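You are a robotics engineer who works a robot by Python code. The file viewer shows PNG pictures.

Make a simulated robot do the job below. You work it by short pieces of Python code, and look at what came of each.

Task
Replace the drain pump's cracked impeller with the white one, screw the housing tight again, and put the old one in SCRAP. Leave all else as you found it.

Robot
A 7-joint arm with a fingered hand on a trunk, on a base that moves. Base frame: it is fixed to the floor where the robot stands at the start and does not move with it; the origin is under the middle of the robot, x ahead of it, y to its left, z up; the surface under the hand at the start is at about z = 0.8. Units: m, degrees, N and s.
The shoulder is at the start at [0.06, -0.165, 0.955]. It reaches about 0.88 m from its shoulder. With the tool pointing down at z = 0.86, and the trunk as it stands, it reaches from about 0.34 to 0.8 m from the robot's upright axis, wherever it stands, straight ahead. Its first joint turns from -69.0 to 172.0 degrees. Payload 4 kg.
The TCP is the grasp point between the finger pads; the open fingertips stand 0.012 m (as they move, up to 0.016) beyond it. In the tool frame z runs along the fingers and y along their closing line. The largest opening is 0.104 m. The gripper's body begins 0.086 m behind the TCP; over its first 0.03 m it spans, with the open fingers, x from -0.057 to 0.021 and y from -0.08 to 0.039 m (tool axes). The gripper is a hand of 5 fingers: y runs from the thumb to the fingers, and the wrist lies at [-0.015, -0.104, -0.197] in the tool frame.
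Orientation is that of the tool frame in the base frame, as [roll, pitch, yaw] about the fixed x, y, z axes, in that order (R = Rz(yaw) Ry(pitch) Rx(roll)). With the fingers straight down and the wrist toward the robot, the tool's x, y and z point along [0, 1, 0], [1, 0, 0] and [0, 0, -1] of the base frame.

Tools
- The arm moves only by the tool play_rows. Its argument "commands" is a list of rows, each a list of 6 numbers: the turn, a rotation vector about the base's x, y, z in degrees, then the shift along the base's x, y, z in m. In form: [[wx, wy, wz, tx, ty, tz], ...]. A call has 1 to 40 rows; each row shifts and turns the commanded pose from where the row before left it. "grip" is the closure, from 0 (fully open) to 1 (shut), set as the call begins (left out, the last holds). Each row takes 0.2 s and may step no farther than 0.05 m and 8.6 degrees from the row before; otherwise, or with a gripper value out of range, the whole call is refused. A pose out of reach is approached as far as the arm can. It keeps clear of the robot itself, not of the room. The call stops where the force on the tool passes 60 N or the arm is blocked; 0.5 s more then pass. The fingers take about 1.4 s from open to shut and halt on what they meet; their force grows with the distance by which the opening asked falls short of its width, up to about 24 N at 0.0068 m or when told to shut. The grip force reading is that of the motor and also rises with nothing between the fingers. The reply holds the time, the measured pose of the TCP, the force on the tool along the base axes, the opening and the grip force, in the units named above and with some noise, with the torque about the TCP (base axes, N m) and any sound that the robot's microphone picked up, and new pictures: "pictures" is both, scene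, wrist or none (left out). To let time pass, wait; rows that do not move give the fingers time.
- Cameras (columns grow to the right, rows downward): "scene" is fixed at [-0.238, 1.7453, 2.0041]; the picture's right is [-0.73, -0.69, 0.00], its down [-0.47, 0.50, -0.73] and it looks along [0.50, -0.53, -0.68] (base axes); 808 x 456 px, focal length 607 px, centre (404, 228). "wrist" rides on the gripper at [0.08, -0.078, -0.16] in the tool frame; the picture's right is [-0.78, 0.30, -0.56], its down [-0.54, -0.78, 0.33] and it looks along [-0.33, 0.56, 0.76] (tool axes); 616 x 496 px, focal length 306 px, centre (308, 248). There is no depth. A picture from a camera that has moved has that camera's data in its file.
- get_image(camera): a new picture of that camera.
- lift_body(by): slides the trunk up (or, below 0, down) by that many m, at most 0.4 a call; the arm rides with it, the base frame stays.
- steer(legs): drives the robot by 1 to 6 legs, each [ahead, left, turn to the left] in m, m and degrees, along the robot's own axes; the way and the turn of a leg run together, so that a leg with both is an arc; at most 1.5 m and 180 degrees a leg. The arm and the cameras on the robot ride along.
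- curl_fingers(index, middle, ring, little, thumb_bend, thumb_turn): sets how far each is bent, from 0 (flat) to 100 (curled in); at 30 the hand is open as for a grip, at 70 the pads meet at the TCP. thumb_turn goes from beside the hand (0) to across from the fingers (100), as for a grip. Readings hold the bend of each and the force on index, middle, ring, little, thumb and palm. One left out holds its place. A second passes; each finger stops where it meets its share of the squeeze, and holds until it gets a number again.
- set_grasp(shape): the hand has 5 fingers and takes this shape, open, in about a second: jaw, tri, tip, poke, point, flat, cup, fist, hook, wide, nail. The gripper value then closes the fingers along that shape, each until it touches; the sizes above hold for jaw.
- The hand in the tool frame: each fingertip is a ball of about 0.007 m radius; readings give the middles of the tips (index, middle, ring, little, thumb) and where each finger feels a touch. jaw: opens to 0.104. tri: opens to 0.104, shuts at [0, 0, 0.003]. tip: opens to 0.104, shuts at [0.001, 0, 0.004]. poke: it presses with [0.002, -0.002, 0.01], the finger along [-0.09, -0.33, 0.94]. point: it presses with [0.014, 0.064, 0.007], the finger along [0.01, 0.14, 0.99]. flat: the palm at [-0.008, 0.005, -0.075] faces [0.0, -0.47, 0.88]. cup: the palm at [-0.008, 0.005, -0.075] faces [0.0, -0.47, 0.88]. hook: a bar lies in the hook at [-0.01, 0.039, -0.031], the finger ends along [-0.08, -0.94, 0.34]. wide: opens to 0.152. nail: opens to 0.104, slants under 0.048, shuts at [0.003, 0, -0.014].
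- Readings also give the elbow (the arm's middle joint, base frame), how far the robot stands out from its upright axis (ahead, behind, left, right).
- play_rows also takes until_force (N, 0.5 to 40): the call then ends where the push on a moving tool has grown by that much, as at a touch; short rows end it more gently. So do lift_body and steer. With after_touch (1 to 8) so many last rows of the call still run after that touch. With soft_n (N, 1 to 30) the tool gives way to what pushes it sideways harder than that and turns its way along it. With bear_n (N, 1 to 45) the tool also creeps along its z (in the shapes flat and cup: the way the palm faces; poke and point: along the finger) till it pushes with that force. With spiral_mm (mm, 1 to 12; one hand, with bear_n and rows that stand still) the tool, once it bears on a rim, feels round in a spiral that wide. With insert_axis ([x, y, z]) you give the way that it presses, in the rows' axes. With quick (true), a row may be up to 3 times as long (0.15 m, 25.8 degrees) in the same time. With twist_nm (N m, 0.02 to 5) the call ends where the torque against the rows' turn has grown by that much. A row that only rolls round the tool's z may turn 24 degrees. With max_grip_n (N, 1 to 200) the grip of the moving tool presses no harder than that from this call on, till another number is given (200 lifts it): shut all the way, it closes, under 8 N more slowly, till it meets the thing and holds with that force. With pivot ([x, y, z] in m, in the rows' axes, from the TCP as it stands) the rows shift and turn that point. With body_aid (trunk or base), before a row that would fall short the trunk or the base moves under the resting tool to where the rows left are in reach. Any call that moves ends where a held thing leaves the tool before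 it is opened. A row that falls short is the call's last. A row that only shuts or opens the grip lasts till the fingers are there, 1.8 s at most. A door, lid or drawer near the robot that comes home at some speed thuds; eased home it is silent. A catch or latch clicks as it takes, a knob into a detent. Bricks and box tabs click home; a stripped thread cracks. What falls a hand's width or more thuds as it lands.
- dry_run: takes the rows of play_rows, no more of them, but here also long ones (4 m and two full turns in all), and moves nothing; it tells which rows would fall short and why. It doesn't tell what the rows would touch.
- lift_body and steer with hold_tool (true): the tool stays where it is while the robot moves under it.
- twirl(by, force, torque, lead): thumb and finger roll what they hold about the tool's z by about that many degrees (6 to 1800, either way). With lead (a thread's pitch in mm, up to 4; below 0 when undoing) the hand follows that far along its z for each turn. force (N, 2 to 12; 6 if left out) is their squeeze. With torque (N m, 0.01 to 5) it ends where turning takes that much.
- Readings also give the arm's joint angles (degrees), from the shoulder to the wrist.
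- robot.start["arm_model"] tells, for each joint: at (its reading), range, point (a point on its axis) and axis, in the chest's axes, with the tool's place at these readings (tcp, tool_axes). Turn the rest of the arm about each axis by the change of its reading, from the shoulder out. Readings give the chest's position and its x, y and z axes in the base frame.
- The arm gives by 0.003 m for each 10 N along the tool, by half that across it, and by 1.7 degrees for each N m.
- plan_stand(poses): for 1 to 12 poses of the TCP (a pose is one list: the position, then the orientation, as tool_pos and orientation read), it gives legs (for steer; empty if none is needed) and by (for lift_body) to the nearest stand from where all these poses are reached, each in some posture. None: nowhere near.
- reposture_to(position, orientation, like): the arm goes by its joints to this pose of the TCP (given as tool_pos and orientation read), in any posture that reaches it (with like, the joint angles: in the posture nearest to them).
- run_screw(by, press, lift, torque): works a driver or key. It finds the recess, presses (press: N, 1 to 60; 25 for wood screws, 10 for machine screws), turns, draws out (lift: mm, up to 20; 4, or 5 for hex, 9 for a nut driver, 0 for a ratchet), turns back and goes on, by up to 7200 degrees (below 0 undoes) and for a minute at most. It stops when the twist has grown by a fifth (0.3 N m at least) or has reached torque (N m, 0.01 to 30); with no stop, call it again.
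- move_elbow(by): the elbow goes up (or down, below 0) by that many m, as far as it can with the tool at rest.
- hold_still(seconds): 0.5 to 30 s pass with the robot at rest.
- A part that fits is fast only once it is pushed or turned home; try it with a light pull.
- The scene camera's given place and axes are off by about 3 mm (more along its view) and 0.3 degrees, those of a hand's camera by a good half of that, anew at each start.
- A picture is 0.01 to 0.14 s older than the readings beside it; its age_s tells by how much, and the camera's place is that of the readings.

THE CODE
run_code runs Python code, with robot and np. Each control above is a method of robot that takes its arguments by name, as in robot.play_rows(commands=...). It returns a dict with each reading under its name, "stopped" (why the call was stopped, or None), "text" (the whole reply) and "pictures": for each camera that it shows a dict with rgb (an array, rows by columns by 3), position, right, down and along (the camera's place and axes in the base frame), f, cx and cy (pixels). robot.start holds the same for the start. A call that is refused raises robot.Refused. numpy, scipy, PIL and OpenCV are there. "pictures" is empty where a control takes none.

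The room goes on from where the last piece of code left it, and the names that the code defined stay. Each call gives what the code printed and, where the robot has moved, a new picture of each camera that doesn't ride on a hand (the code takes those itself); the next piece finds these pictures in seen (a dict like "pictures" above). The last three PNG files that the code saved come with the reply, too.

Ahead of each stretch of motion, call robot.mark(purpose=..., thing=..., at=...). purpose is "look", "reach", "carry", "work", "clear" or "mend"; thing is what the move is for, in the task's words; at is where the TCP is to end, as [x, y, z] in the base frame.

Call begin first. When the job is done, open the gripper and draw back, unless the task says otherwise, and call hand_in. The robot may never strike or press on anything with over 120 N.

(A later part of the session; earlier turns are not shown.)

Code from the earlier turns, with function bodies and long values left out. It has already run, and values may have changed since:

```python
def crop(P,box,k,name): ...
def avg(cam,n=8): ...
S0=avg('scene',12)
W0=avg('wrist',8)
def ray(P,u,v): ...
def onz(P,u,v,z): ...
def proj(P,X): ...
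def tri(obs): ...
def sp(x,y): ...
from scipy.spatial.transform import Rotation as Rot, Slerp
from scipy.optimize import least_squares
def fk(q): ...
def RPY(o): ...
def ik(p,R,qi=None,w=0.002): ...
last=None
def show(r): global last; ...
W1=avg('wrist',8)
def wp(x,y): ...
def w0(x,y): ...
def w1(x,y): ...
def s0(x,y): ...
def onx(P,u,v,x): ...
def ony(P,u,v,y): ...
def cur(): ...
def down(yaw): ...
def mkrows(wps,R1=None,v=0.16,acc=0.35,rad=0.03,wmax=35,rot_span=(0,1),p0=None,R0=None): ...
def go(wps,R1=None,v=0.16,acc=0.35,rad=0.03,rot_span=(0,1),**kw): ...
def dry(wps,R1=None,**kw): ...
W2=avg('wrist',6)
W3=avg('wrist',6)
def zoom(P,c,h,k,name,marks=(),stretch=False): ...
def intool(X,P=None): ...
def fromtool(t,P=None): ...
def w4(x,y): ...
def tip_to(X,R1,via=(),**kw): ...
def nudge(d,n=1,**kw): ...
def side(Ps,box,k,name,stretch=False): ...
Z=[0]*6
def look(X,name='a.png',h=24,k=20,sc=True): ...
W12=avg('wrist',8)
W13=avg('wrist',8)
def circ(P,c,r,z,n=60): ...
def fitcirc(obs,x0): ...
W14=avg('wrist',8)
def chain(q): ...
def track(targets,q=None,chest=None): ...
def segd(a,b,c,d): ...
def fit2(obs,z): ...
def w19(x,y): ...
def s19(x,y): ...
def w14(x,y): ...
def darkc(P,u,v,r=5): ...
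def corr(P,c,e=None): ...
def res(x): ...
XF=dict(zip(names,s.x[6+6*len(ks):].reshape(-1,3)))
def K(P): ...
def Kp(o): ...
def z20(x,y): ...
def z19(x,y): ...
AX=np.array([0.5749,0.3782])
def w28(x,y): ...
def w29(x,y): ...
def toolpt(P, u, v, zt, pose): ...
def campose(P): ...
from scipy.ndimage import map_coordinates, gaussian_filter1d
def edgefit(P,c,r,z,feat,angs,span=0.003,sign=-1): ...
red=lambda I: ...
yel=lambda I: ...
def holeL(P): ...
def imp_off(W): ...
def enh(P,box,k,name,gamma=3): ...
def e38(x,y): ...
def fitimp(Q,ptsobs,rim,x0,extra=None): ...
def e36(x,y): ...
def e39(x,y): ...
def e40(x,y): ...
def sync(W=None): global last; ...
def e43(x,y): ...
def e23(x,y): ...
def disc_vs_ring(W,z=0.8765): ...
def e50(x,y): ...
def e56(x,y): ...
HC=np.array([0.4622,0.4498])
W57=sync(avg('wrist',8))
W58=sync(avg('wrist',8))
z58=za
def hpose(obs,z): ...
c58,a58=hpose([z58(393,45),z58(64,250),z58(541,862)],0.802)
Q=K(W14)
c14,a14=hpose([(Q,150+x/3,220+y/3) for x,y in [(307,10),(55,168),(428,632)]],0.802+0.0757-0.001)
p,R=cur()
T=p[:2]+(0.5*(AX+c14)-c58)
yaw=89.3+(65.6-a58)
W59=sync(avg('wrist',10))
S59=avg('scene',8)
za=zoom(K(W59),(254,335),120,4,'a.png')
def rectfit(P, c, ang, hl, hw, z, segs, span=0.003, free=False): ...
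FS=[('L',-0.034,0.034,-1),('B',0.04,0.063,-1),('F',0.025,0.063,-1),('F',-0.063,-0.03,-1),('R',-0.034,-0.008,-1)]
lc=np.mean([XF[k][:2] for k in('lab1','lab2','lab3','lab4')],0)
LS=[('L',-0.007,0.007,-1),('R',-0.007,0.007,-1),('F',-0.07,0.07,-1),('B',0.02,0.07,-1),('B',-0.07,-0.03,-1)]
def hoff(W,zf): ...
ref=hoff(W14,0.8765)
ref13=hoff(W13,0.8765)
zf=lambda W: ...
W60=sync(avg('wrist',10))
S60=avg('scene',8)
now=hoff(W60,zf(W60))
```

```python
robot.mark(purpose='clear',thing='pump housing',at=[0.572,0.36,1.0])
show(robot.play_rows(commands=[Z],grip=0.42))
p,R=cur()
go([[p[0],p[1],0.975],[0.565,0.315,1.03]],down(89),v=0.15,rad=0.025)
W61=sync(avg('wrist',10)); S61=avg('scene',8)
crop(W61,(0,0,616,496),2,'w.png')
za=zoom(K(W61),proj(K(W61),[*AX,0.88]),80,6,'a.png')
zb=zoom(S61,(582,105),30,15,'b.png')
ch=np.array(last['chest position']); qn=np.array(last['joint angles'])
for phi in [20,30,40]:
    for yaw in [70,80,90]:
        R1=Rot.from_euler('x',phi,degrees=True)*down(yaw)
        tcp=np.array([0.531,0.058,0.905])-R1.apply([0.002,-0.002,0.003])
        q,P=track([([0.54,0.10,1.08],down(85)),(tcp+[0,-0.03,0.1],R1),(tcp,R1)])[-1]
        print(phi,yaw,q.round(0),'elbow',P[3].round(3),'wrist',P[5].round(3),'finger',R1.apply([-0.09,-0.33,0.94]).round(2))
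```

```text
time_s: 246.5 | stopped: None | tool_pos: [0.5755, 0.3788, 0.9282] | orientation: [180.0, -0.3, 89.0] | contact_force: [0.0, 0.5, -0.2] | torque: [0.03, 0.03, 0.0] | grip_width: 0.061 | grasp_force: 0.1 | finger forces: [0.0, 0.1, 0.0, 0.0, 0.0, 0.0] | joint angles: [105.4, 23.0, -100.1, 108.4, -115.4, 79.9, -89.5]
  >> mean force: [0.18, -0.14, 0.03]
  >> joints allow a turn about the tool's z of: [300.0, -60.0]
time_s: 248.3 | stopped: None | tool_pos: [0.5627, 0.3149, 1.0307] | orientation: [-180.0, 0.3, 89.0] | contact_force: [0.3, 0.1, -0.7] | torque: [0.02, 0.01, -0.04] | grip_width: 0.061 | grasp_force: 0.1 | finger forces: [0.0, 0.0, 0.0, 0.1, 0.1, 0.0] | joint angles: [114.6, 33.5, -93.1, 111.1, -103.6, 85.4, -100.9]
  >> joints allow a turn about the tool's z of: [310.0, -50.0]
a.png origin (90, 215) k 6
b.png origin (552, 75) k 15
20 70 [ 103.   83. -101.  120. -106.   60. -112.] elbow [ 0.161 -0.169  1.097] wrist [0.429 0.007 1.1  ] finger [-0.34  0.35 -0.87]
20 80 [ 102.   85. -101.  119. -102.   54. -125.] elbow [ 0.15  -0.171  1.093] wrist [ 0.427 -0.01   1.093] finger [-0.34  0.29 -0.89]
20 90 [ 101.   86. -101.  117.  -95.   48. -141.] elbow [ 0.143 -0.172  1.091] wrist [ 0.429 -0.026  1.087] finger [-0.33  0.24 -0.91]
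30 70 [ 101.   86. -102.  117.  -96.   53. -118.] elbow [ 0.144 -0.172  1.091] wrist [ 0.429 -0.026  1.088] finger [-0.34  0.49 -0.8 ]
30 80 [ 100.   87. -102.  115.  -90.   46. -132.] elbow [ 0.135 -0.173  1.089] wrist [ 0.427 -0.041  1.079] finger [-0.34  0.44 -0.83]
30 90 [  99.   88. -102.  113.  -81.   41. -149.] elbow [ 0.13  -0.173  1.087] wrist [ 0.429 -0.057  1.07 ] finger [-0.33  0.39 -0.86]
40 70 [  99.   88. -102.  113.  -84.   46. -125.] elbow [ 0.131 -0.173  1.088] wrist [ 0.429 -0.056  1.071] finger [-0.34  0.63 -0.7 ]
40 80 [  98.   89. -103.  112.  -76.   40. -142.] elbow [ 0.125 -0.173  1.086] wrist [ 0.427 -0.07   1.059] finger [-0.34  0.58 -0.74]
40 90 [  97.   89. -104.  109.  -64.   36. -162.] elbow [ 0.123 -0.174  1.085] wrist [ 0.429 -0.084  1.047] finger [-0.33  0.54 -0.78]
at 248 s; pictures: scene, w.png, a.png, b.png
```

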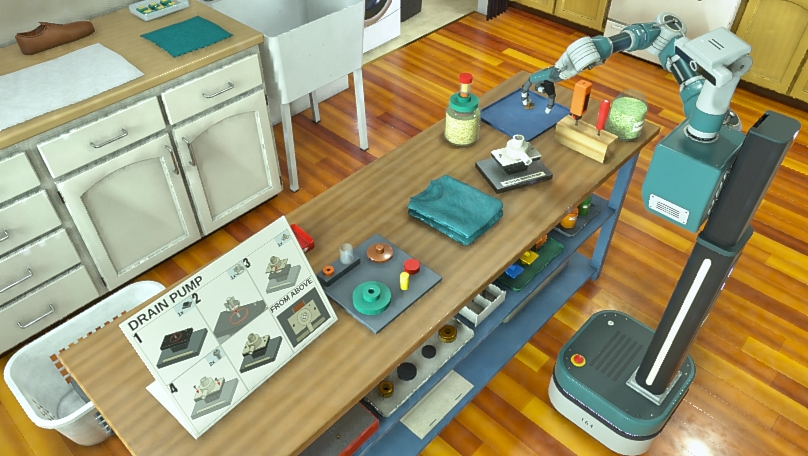

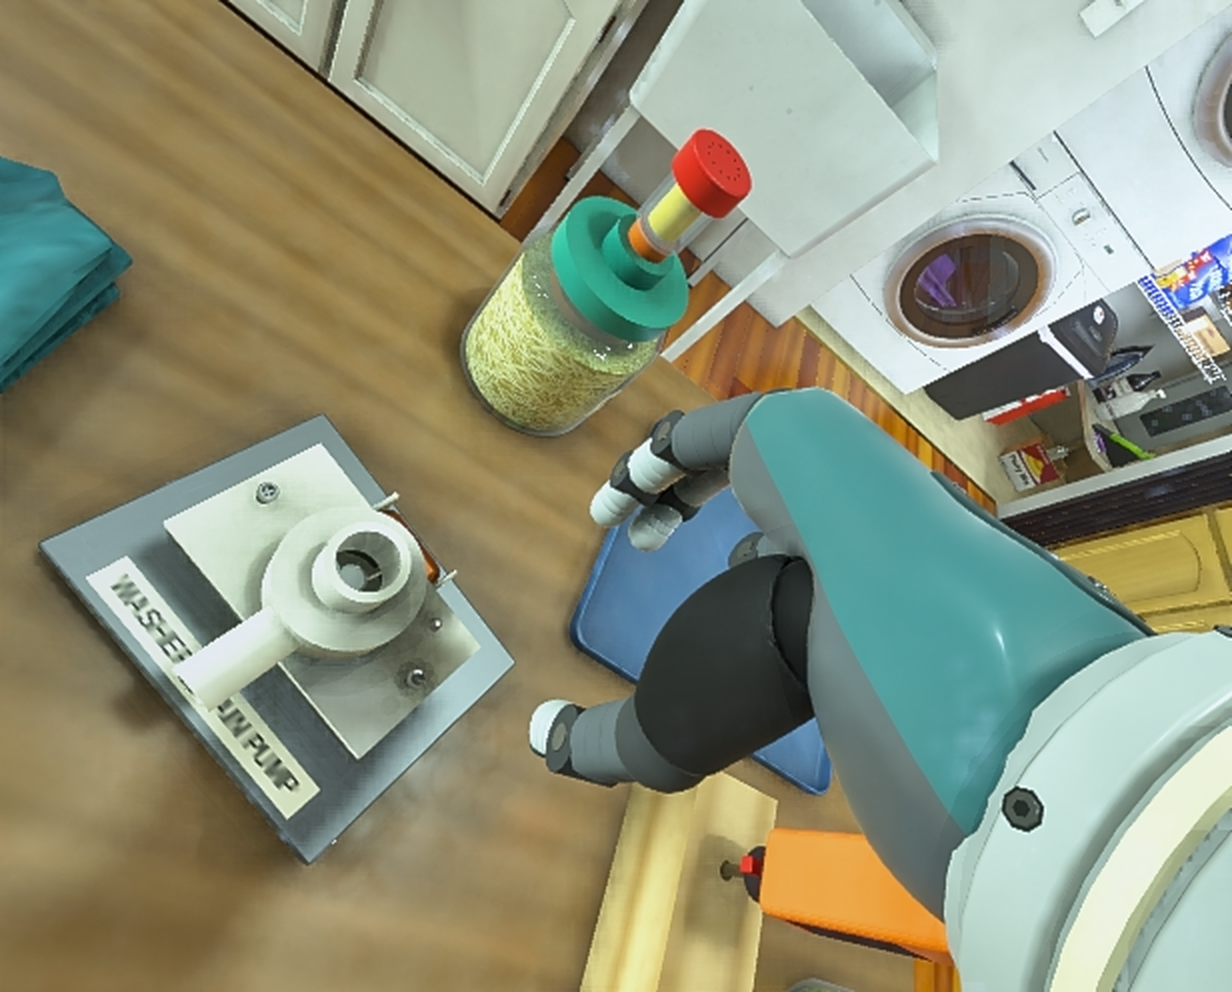

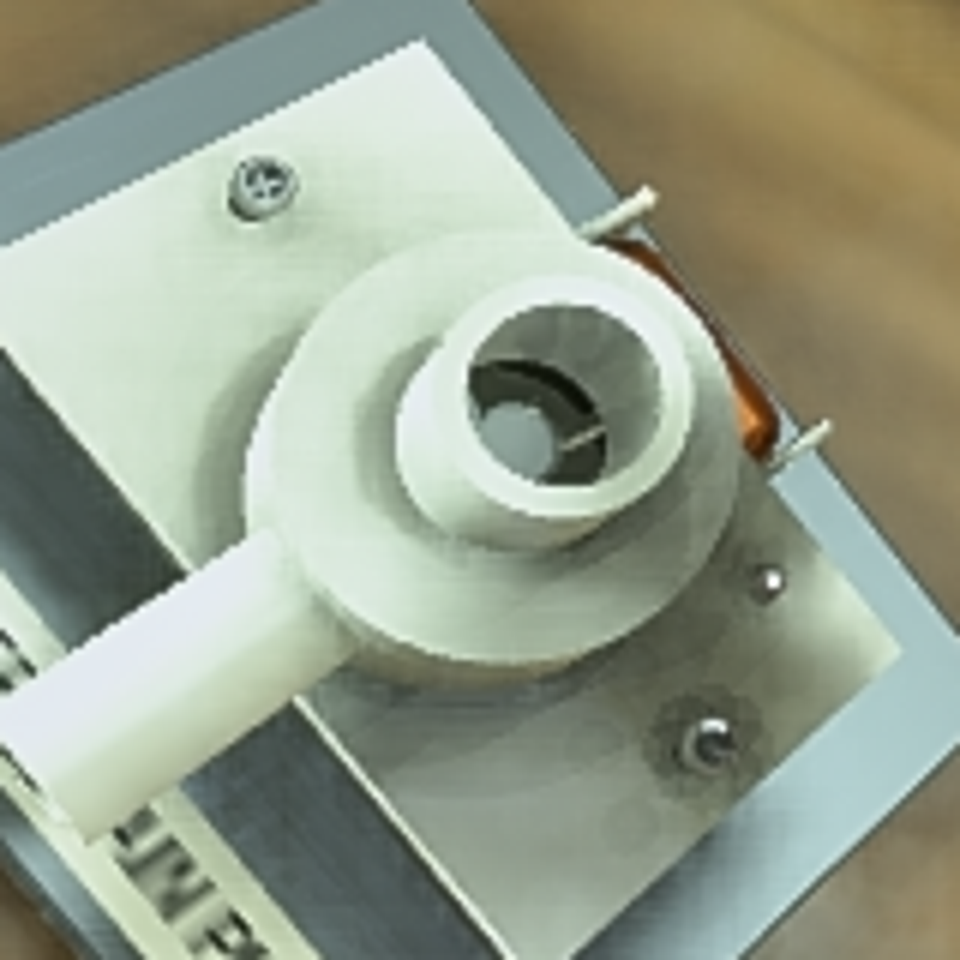

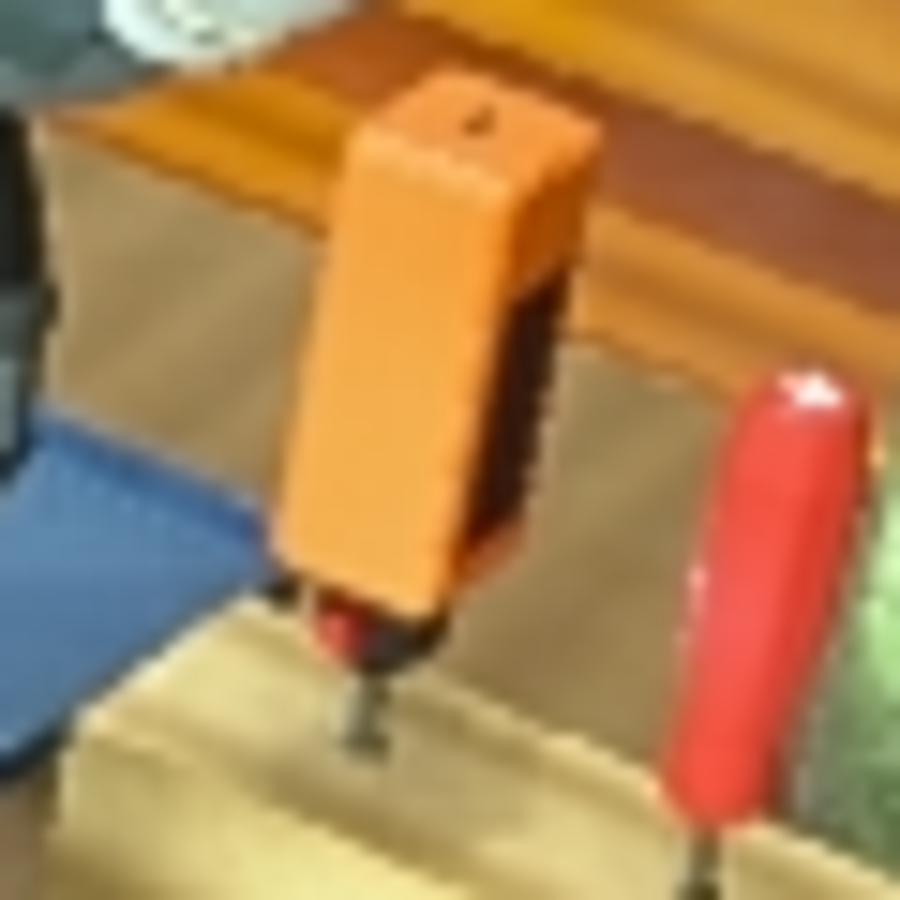

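```python
print('top0',tri([(K(W0),70+575/8,200+390/8),(K(W1),867/2,909/2),(K(W2),580/2,621/2)]))
print('red end0',tri([(K(W1),*w1(180,262)),(K(W2),414/2,647/2)]))
print('green0',onx(K(W0),*w0(668,797),0.5295))
zc=zoom(K(W61),(385,440),50,10,'c.png')
print('red now',onx(K(W61),746/2,863/2,0.531),'hole',onz(K(W61),727/2,869/2,0.864))
print('jar rim',fit2([(K(W2),u/2,v/2) for u,v in [(483,960),(520,862),(580,834),(680,850),(750,910),(778,985)]],0.90))
print('jar',[ (z,fit2([(K(W0),u/2,v/2) for u,v in [(303,880),(340,795),(430,763),(520,780),(568,880),(545,975)]],z)[0]) for z in (0.9,0.93)])
crop(S61,(600,80,665,150),12,'a.png')
print([(z,onz(S61,633,96.5,z),onz(S61,629,132,0.8)) for z in (0.93,0.95)])
```

```text
top0 (array([0.5298, 0.0946, 1.0237]), [array([0.4, 0. ]), array([0.1, 0.4]), array([-0.3, -0.3])])
red end0 (array([0.5295, 0.1157, 0.9045]), [array([-0.2,  0.3]), array([ 0.3, -0.3])])
green0 [0.5295 0.0658 0.9142]
c.png origin (335, 390) k 10
red now [0.531  0.1343 0.9217] hole [0.5331 0.0926 0.864 ]
jar rim (array([ 0.4   , -0.0653,  0.1014]), array([-6.71,  8.02,  2.71, -6.12, -0.08,  2.18]))
jar [(0.9, array([ 0.4268, -0.0716,  0.0728])), (0.93, array([ 0.4282, -0.0593,  0.0667]))]
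[(0.93, array([ 0.4363, -0.0925,  0.93  ]), array([ 0.4129, -0.0885,  0.8   ])), (0.95, array([ 0.4238, -0.0583,  0.95  ]), array([ 0.4129, -0.0885,  0.8   ]))]
at 248 s; pictures: c.png, a.png
```

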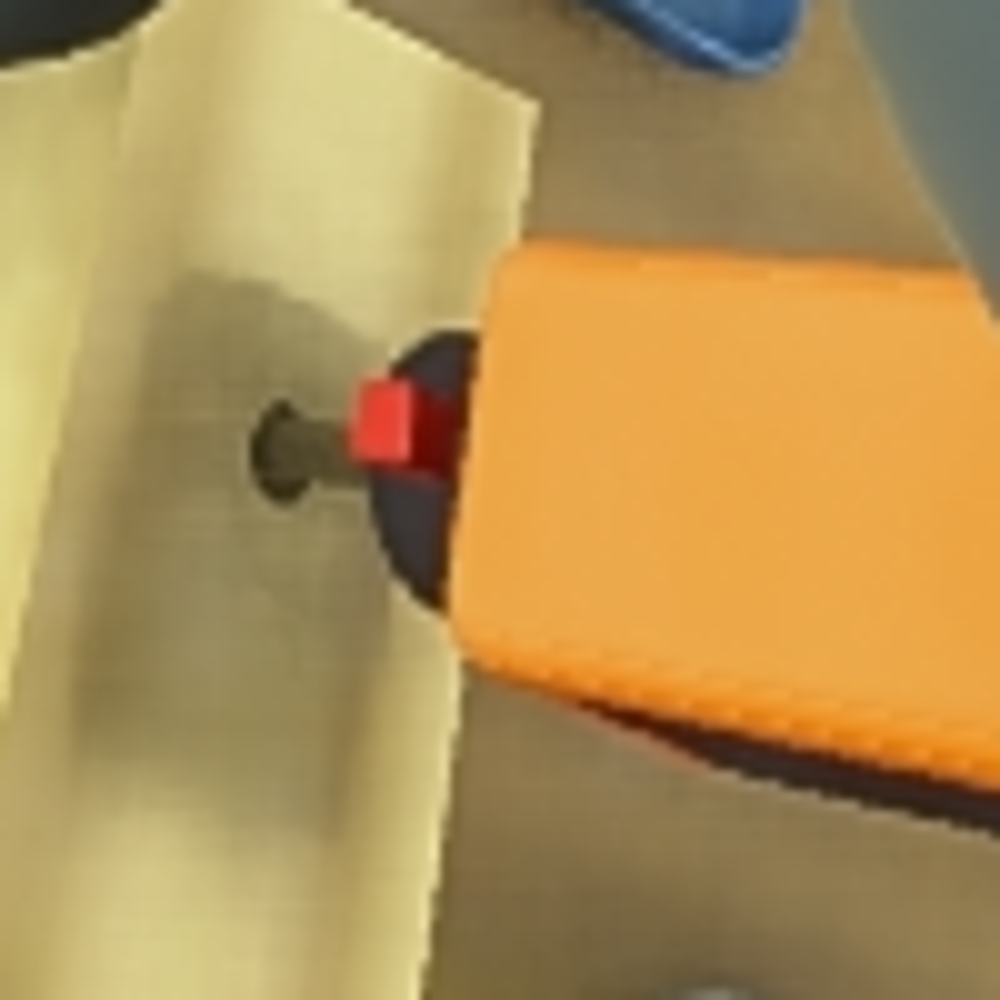

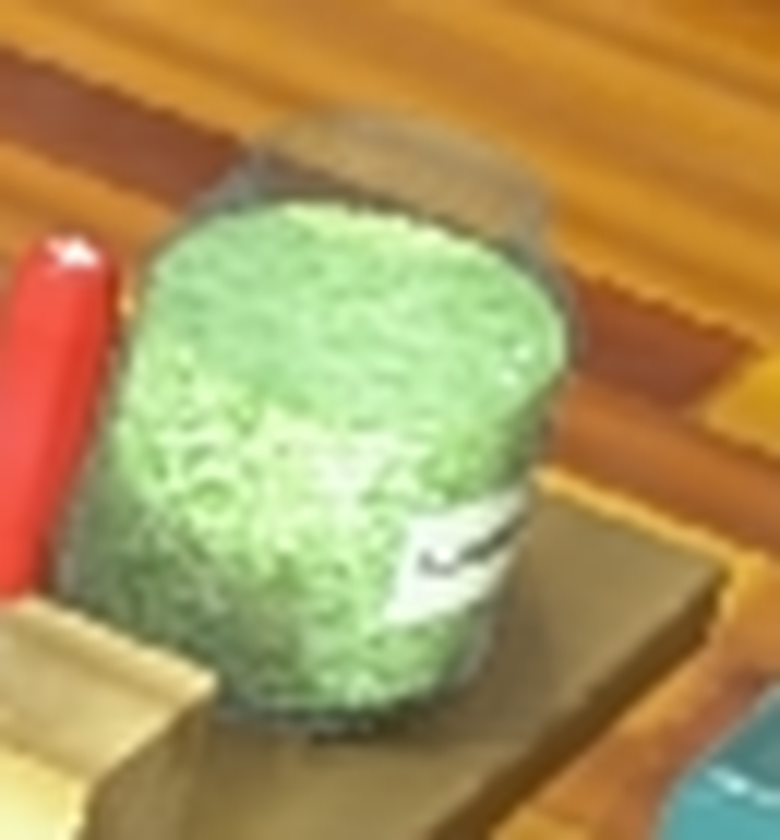

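```python
print('red now',onz(K(W61),335+383/10,390+422/10,0.9045))
RP=Rot.from_euler('x',25,degrees=True)*down(86); BALL=np.array([0.002,-0.001,0.003])
G=np.array([0.5315,0.0665,0.9045])
pre=G+[0,-0.024,0.004]-RP.apply(BALL)
robot.mark(purpose='reach',thing="electric screwdriver's direction bar",at=pre.round(4).tolist())
r=show(robot.set_grasp(shape='poke')); print(r['fingertips'])
wps=[[0.59,0.20,1.075],[0.585,0.02,1.06],[0.545,0.02,0.96],pre]
dry(wps,RP,v=0.16,rad=0.04,rot_span=(0.1,0.75))
```

```text
red now [0.5334 0.1168 0.9045]
time_s: 249.9 | stopped: None | tool_pos: [0.5628, 0.3152, 1.0307] | orientation: [-180.0, 0.3, 89.0] | contact_force: [-0.6, -0.1, 0.0] | torque: [0.0, 0.0, 0.0] | grip_width: 0.0 | grasp_force: 0.1 | finger forces: [0.1, 0.0, 0.0, 0.1, 0.0, 0.0] | joint angles: [114.6, 33.4, -93.1, 111.1, -103.6, 85.4, -100.8]
[[0.002, 0.0036, 0.0042], [-0.0089, -0.002, -0.0423], [-0.0251, -0.0062, -0.0521], [-0.0369, -0.0095, -0.056], [0.0103, 0.0003, -0.0392]]
every row is in reach
fingertips at the last pose, as now bent (base frame): [[0.538, 0.042, 0.907], [0.53, 0.013, 0.944], [0.525, -0.006, 0.946], [0.522, -0.018, 0.945], [0.535, 0.031, 0.949]]
at 250 s; pictures: scene
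```

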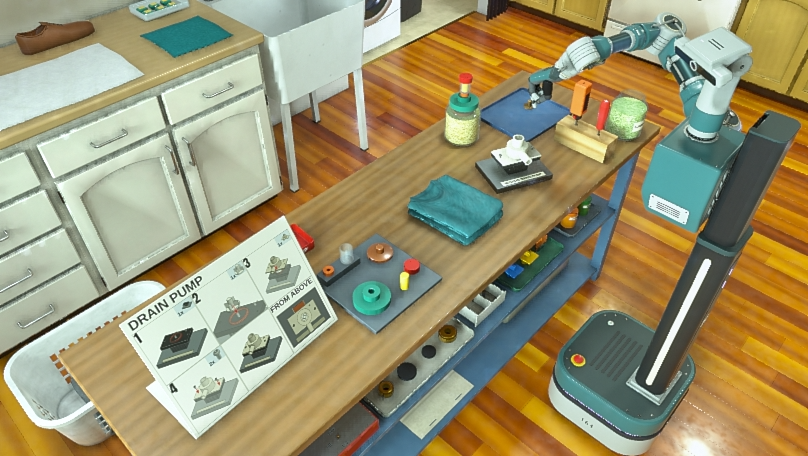

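```python
BALL=np.array([0.002,0.0036,0.0042])
pre=G+[0,-0.024,0.002]-RP.apply(BALL); wps[-1]=pre
go(wps,RP,v=0.16,rad=0.04,rot_span=(0.1,0.75))
W62=sync(avg('wrist',10)); S62=avg('scene',8); print('ball',fromtool(BALL))
crop(W62,(0,0,616,496),2,'w.png')
za=zoom(K(W62),proj(K(W62),G),55,9,'a.png',marks=[G,fromtool(BALL)])
zb=zoom(S62,(585,108),36,12,'b.png')
```

```text
time_s: 253.7 | stopped: None | tool_pos: [0.5288, 0.038, 0.9092] | orientation: [-178.2, -24.8, 85.6] | contact_force: [0.0, 0.0, 0.1] | torque: [-0.03, -0.02, 0.0] | grip_width: 0.0 | grasp_force: 0.1 | finger forces: [0.1, 0.0, 0.1, 0.0, 0.0, 0.0] | joint angles: [92.4, 88.9, -92.4, 115.2, -90.3, 48.0, -141.1]
  >> joints allow a turn about the tool's z of: [330.0, -10.0]
ball [0.5328 0.0429 0.9052]
a.png origin (211, 238) k 9
b.png origin (549, 72) k 12
at 254 s; pictures: scene, w.png, a.png, b.png
```

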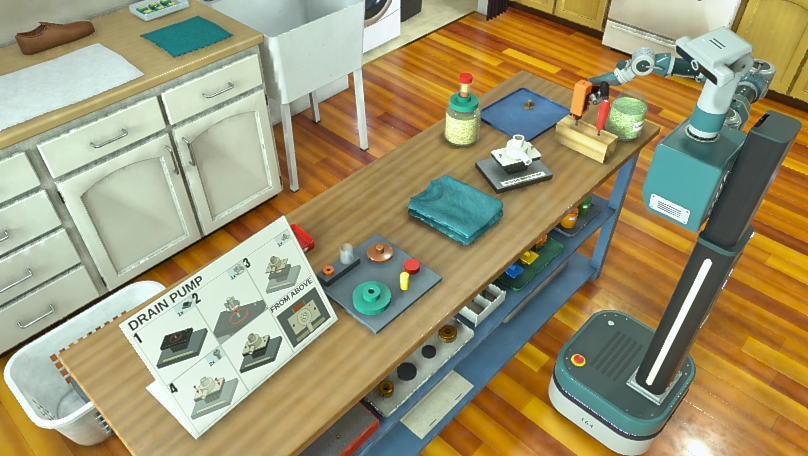

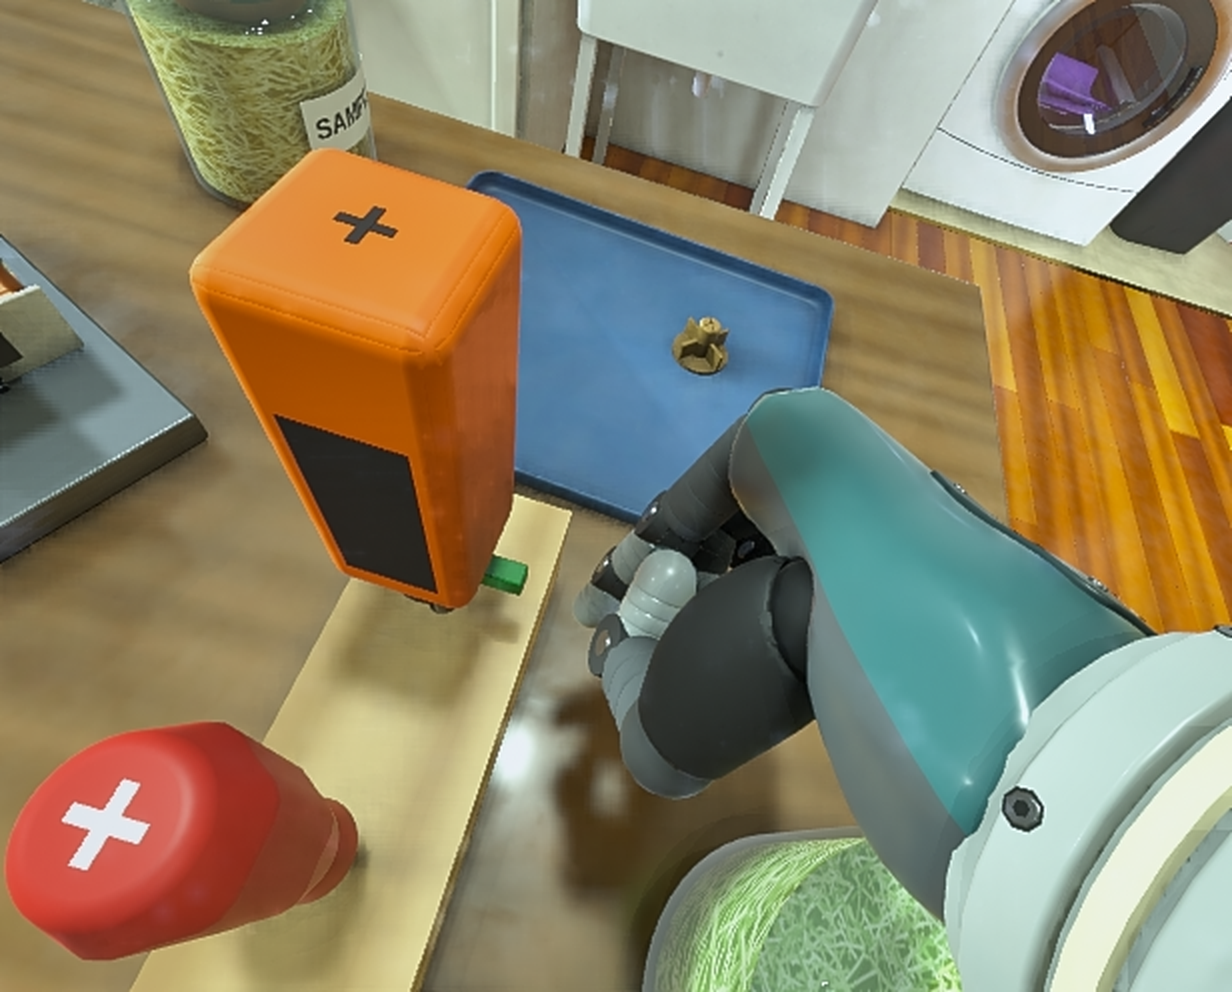

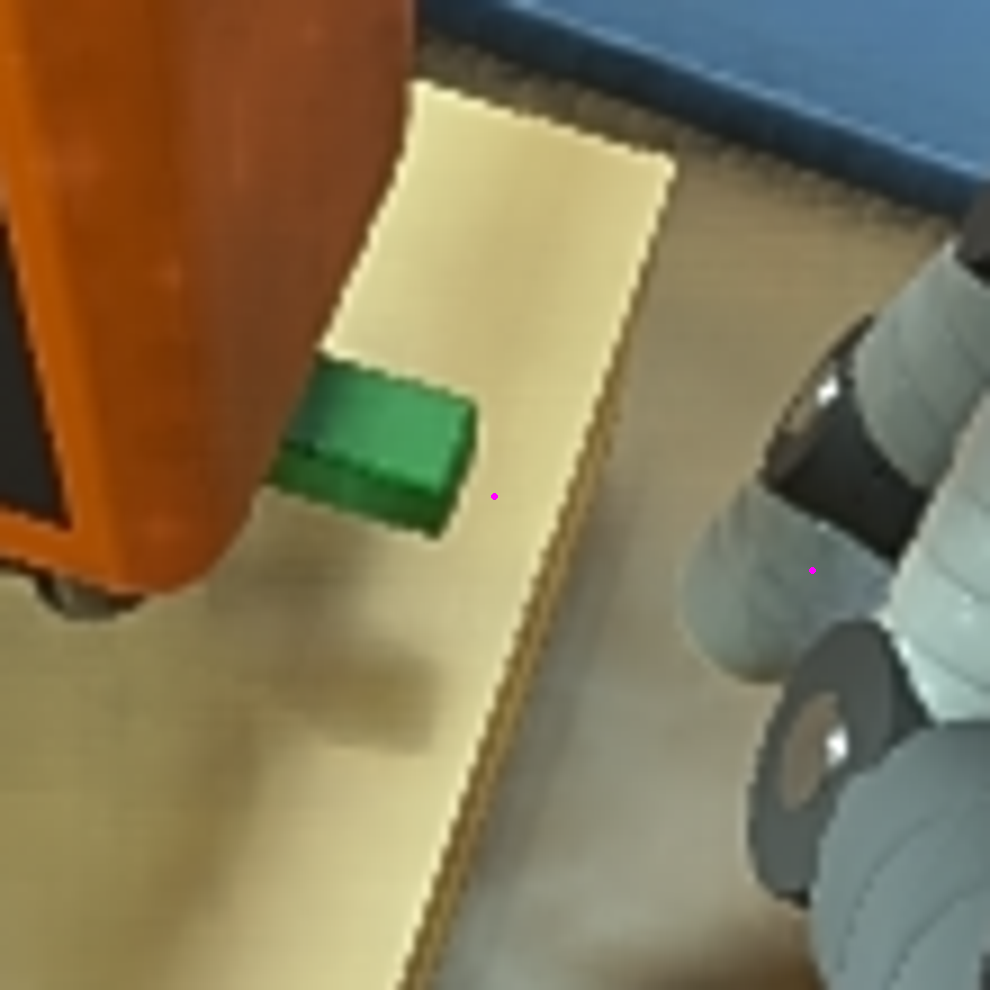

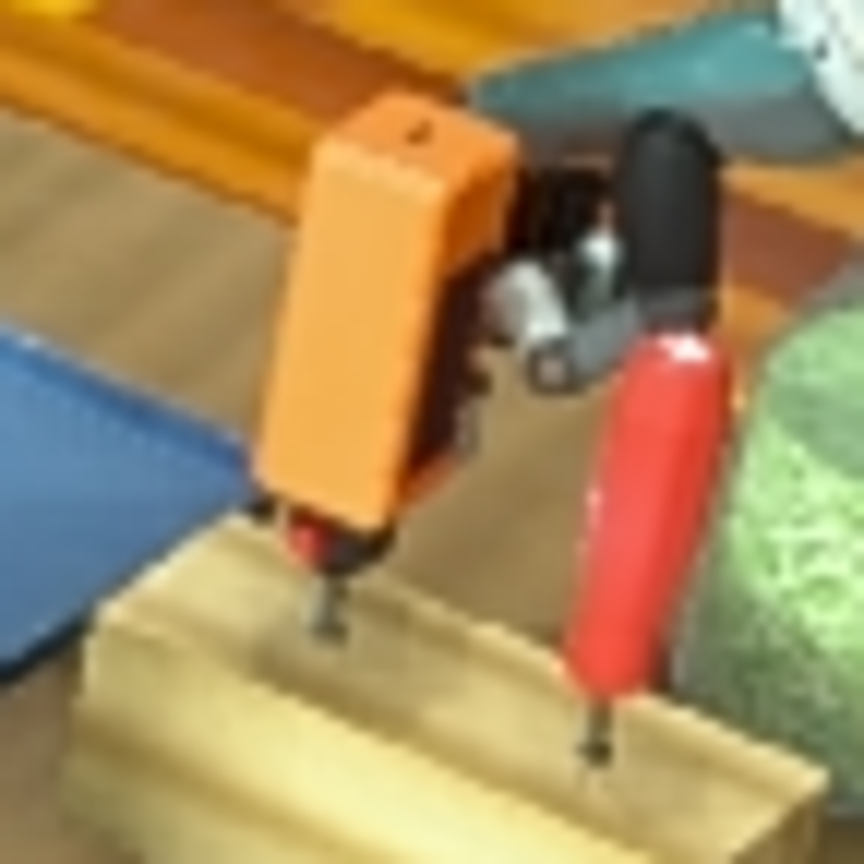

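```python
print(last['fingertips'])
ft=fromtool(last['fingertips'][0]); print('tip by reading',ft, proj(K(W62),ft), (proj(K(W62),ft)-[211,238])*9)
print('tip by picture',onz(*za(760,602),ft[2]))
Gm=onz(*za(456,468),0.9045); print('green',Gm, 'bar dir',onz(*za(440,492),0.908)-onz(*za(285,443),0.908))
print('top',onz(K(W62),365/2,225/2,1.0237), tri([(K(W62),365/2,225/2),(S62,549+420/12,72+131/12)]))
```

```text
[[0.0016, 0.0, 0.003], [-0.0087, -0.004, -0.0471], [-0.0245, -0.0073, -0.0548], [-0.0373, -0.0081, -0.0625], [0.0061, -0.0032, -0.0412]]
tip by reading [0.5292 0.0423 0.9062] [301.001  306.1815] [810.0094 613.6337]
tip by picture [0.5289 0.046  0.9062]
green [0.5327 0.0698 0.9045] bar dir [-0.0001 -0.0115  0.    ]
top [0.5349 0.1025 1.0237] (array([0.531 , 0.1007, 1.0255]), [array([-1.2,  4. ]), array([-0.2, -0.3])])
at 254 s; pictures: none, as the robot has not moved
```

```python
robot.mark(purpose='work',thing="electric screwdriver's direction bar",at=[0.532,0.066,0.908])
r=show(robot.play_rows(commands=[[0,0,0,0.0018,0.004,-0.0005]]*2+[[0,0,0,0,0.003,0]]*2+[[0,0,0,0,0.002,0]]*8,until_force=4))
W63=sync(avg('wrist',8)); S63=avg('scene',8); print('ball',fromtool(last['fingertips'][0]))
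za=zoom(K(W63),(280,293),55,9,'a.png')
side([S62,S63],(549,72,621,168),9,'b.png')
```

```text
time_s: 256.5 | stopped: None | tool_pos: [0.5335, 0.0678, 0.9089] | orientation: [-178.0, -24.6, 85.4] | contact_force: [-1.2, -3.0, 0.5] | torque: [0.0, 0.0, 0.0] | grip_width: 0.0 | grasp_force: 0.0 | finger forces: [3.3, 0.0, 0.0, 0.0, 0.0, 0.0] | joint angles: [91.8, 85.8, -91.8, 117.8, -95.2, 48.3, -133.7]
  >> touch: [[0.0069, -0.0004, 0.0049], -, -, -, -]
  >> joints allow a turn about the tool's z of: [330.0, -20.0]
  >> heard: click
ball [0.5327 0.07   0.9076]
a.png origin (225, 238) k 9
at 257 s; pictures: scene, a.png, b.png
```

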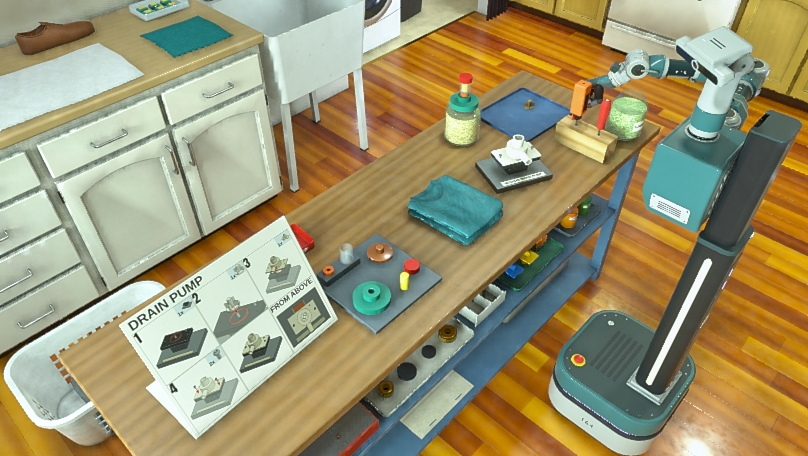

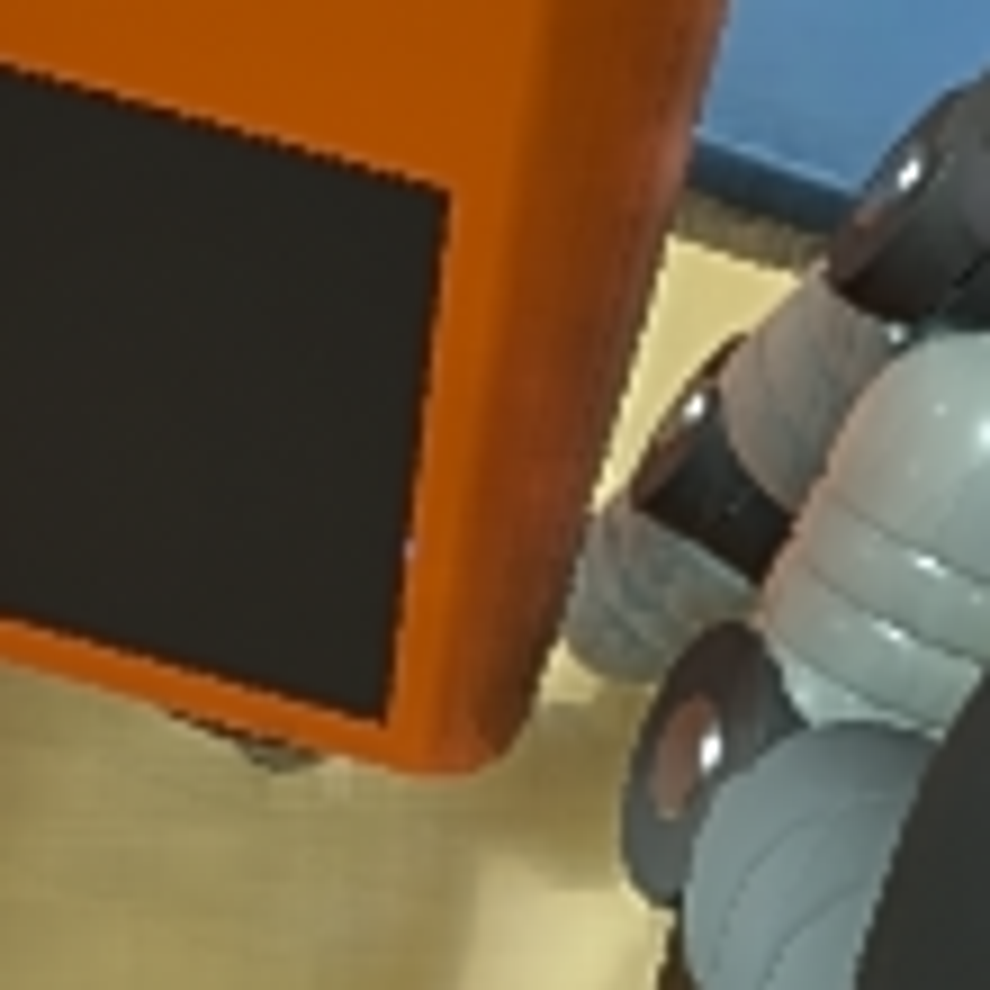

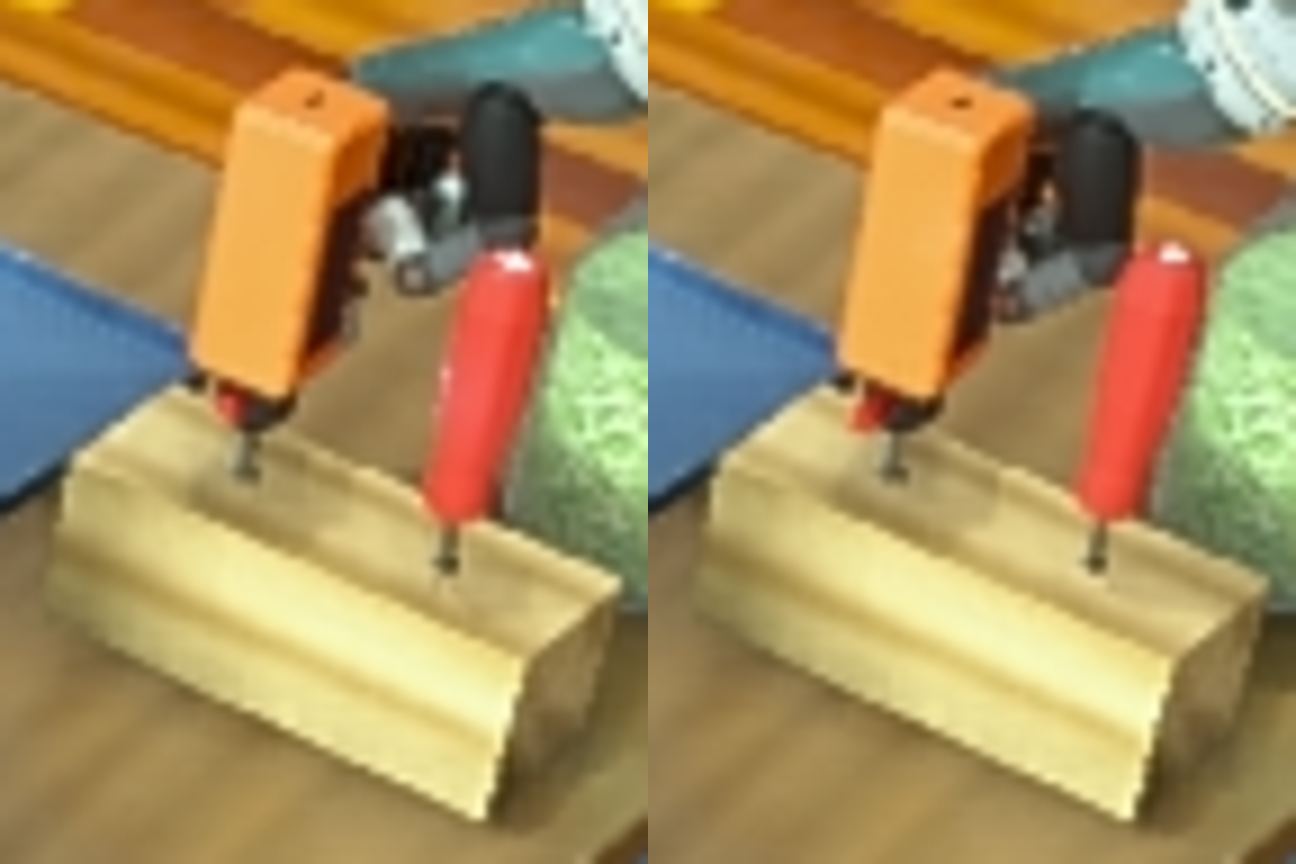

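```python
robot.mark(purpose='clear',thing="electric screwdriver's direction bar",at=[0.54,0.07,1.06])
p,R=cur()
go([[p[0]+0.002,0.03,0.915],[0.545,0.02,1.0],[0.54,0.04,1.065],[0.533,0.1015,1.06]],down(89),v=0.15,rad=0.03,rot_span=(0.45,0.95))
robot.mark(purpose='reach',thing='electric screwdriver',at=[0.533,0.10,0.970])
r=show(robot.set_grasp(shape='jaw'))
W64=sync(avg('wrist',10)); S64=avg('scene',8); print(cur()[0])
za=zoom(K(W64),proj(K(W64),[0.533,0.1,0.96]),90,6,'a.png')
zb=zoom(S64,(585,108),36,12,'b.png')
```

```text
time_s: 259.2 | stopped: None | tool_pos: [0.5342, 0.1033, 1.0599] | orientation: [179.8, -0.5, 89.1] | contact_force: [-0.6, 0.2, 0.3] | torque: [0.0, -0.02, -0.03] | grip_width: 0.0 | grasp_force: 0.1 | finger forces: [0.1, 0.1, 0.0, 0.0, 0.0, 0.0] | joint angles: [114.7, 67.9, -86.3, 117.8, -98.1, 85.4, -129.1]
  >> joints allow a turn about the tool's z of: [320.0, -30.0]
time_s: 260.1 | stopped: None | tool_pos: [0.5341, 0.1024, 1.0578] | orientation: [179.9, -0.6, 89.2] | contact_force: [-0.1, 0.1, -0.3] | torque: [-0.01, 0.0, 0.0] | grip_width: 0.0948 | grasp_force: 0.0 | finger forces: [0.1, 0.0, 0.1, 0.0, 0.0, 0.0] | joint angles: [114.6, 67.9, -86.3, 117.7, -98.1, 85.3, -129.2]
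[0.5335 0.1025 1.0583]
a.png origin (157, 240) k 6
b.png origin (549, 72) k 12
at 262 s; pictures: scene, a.png, b.png
```

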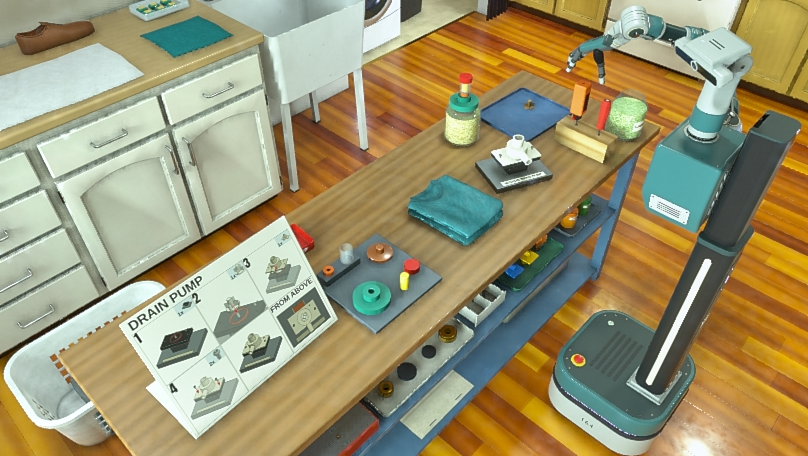

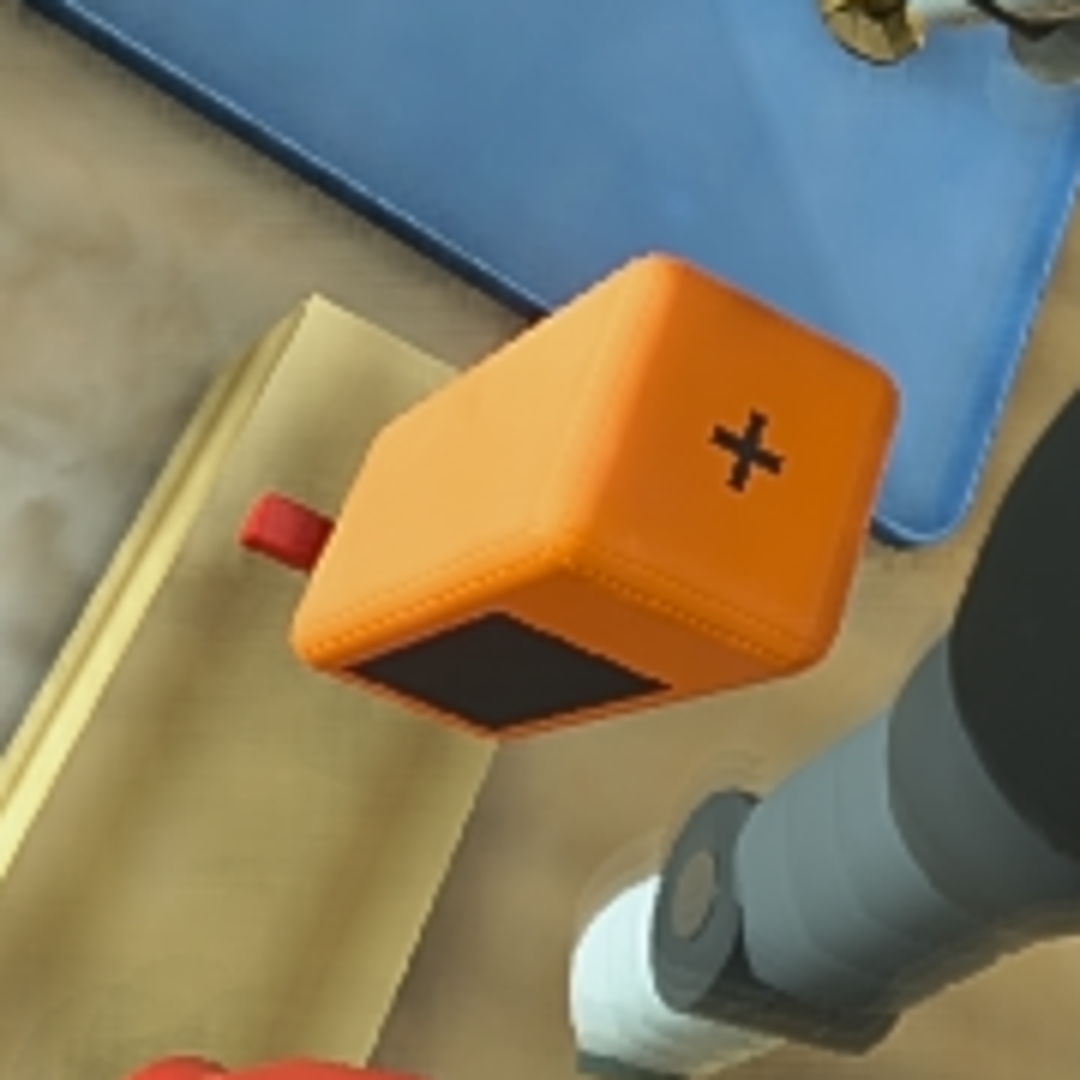

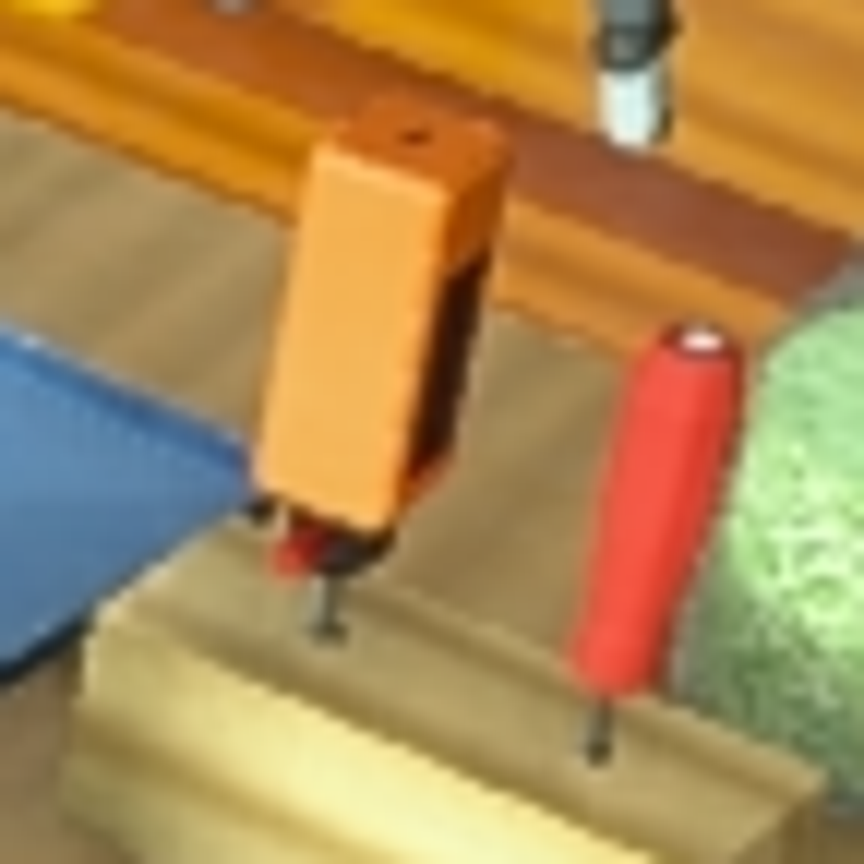

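```python
top=onz(*za(747,451),1.0237); print(top)
a,b=onz(*za(498,612),0.9857),onz(*za(672,687),0.9857); c,d=onz(*za(343,668),0.9227),onz(*za(497,733),0.9227)
print((a+b)/2,(c+d)/2,np.degrees(np.arctan2(*(a-b)[1::-1])),np.degrees(np.arctan2(*(c-d)[1::-1])))
Q=K(W0); a0,b0=[onz(Q,*w0(*p),0.9857) for p in [(260,600),(522,733)]]; c0,d0=[onz(Q,*w0(*p),0.9227) for p in [(232,745),(455,850)]]
print('start',(a0+b0)/2,(c0+d0)/2,np.degrees(np.arctan2(*(a0-b0)[1::-1])),onz(Q,70+575/8,200+390/8,1.0237))
print('hole',onz(K(W12),191+400/20,309+457/20,0.864))
```

```text
[0.5346 0.1012 1.0237]
[0.515  0.0966 0.9857] [0.5131 0.0955 0.9227] 92.4143074660299 91.63176138850034
start [0.5106 0.0956 0.9857] [0.5107 0.0958 0.9227] 89.94899742967375 [0.5296 0.0948 1.0237]
hole [0.5322 0.0951 0.864 ]
at 262 s; pictures: none, as the robot has not moved
```

```python
RD=Rot.from_rotvec(np.radians([-1.8,0.7,0]))*down(91)
go([[0.5342,0.1003,1.03],[0.5334,0.0982,0.9702]],RD,v=0.08,grip=0.38,rot_span=(0,0.5))
show(robot.play_rows(commands=[Z]*6,grip=1.0)); print(last['fingertips'])
W65=sync(avg('wrist',8)); PG2=cur(); print(PG2[0])
side([W3,W65],(200,225,400,375),4,'a.png')
```

```text
time_s: 266.4 | stopped: None | tool_pos: [0.5339, 0.0988, 0.9696] | orientation: [-179.4, 2.1, 90.8] | contact_force: [-0.2, 0.0, 0.3] | torque: [-0.02, 0.02, 0.01] | grip_width: 0.0645 | grasp_force: 0.1 | finger forces: [0.1, 0.0, 0.0, 0.1, 0.0, 0.1] | joint angles: [105.1, 71.2, -90.6, 123.5, -108.4, 77.8, -127.5]
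  >> joints allow a turn about the tool's z of: [320.0, -30.0]
time_s: 269.0 | stopped: None | tool_pos: [0.5336, 0.0986, 0.9701] | orientation: [-179.3, 2.1, 90.7] | contact_force: [0.5, 0.5, -0.6] | torque: [-0.02, 0.03, 0.0] | grip_width: 0.0335 | grasp_force: 24.1 | finger forces: [13.5, 7.6, 0.0, 0.0, 21.3, 0.0] | joint angles: [105.1, 71.3, -90.6, 123.4, -108.3, 77.8, -127.6]
  >> mean force: [0.15, 0.13, 0.14]
  >> touch: [[0.0064, 0.0197, 0.0041], [-0.0115, 0.02, 0.0039], -, -, [-0.0003, -0.0209, 0.0024]]
  >> joints allow a turn about the tool's z of: [320.0, -30.0]
[[0.0054, 0.0253, 0.0036], [-0.0113, 0.0248, 0.0034], [-0.0274, 0.0185, -0.0002], [-0.043, 0.0405, -0.0113], [-0.0001, -0.0256, 0.0029]]
[0.5354 0.0971 0.9708]
at 269 s; pictures: scene, a.png
```

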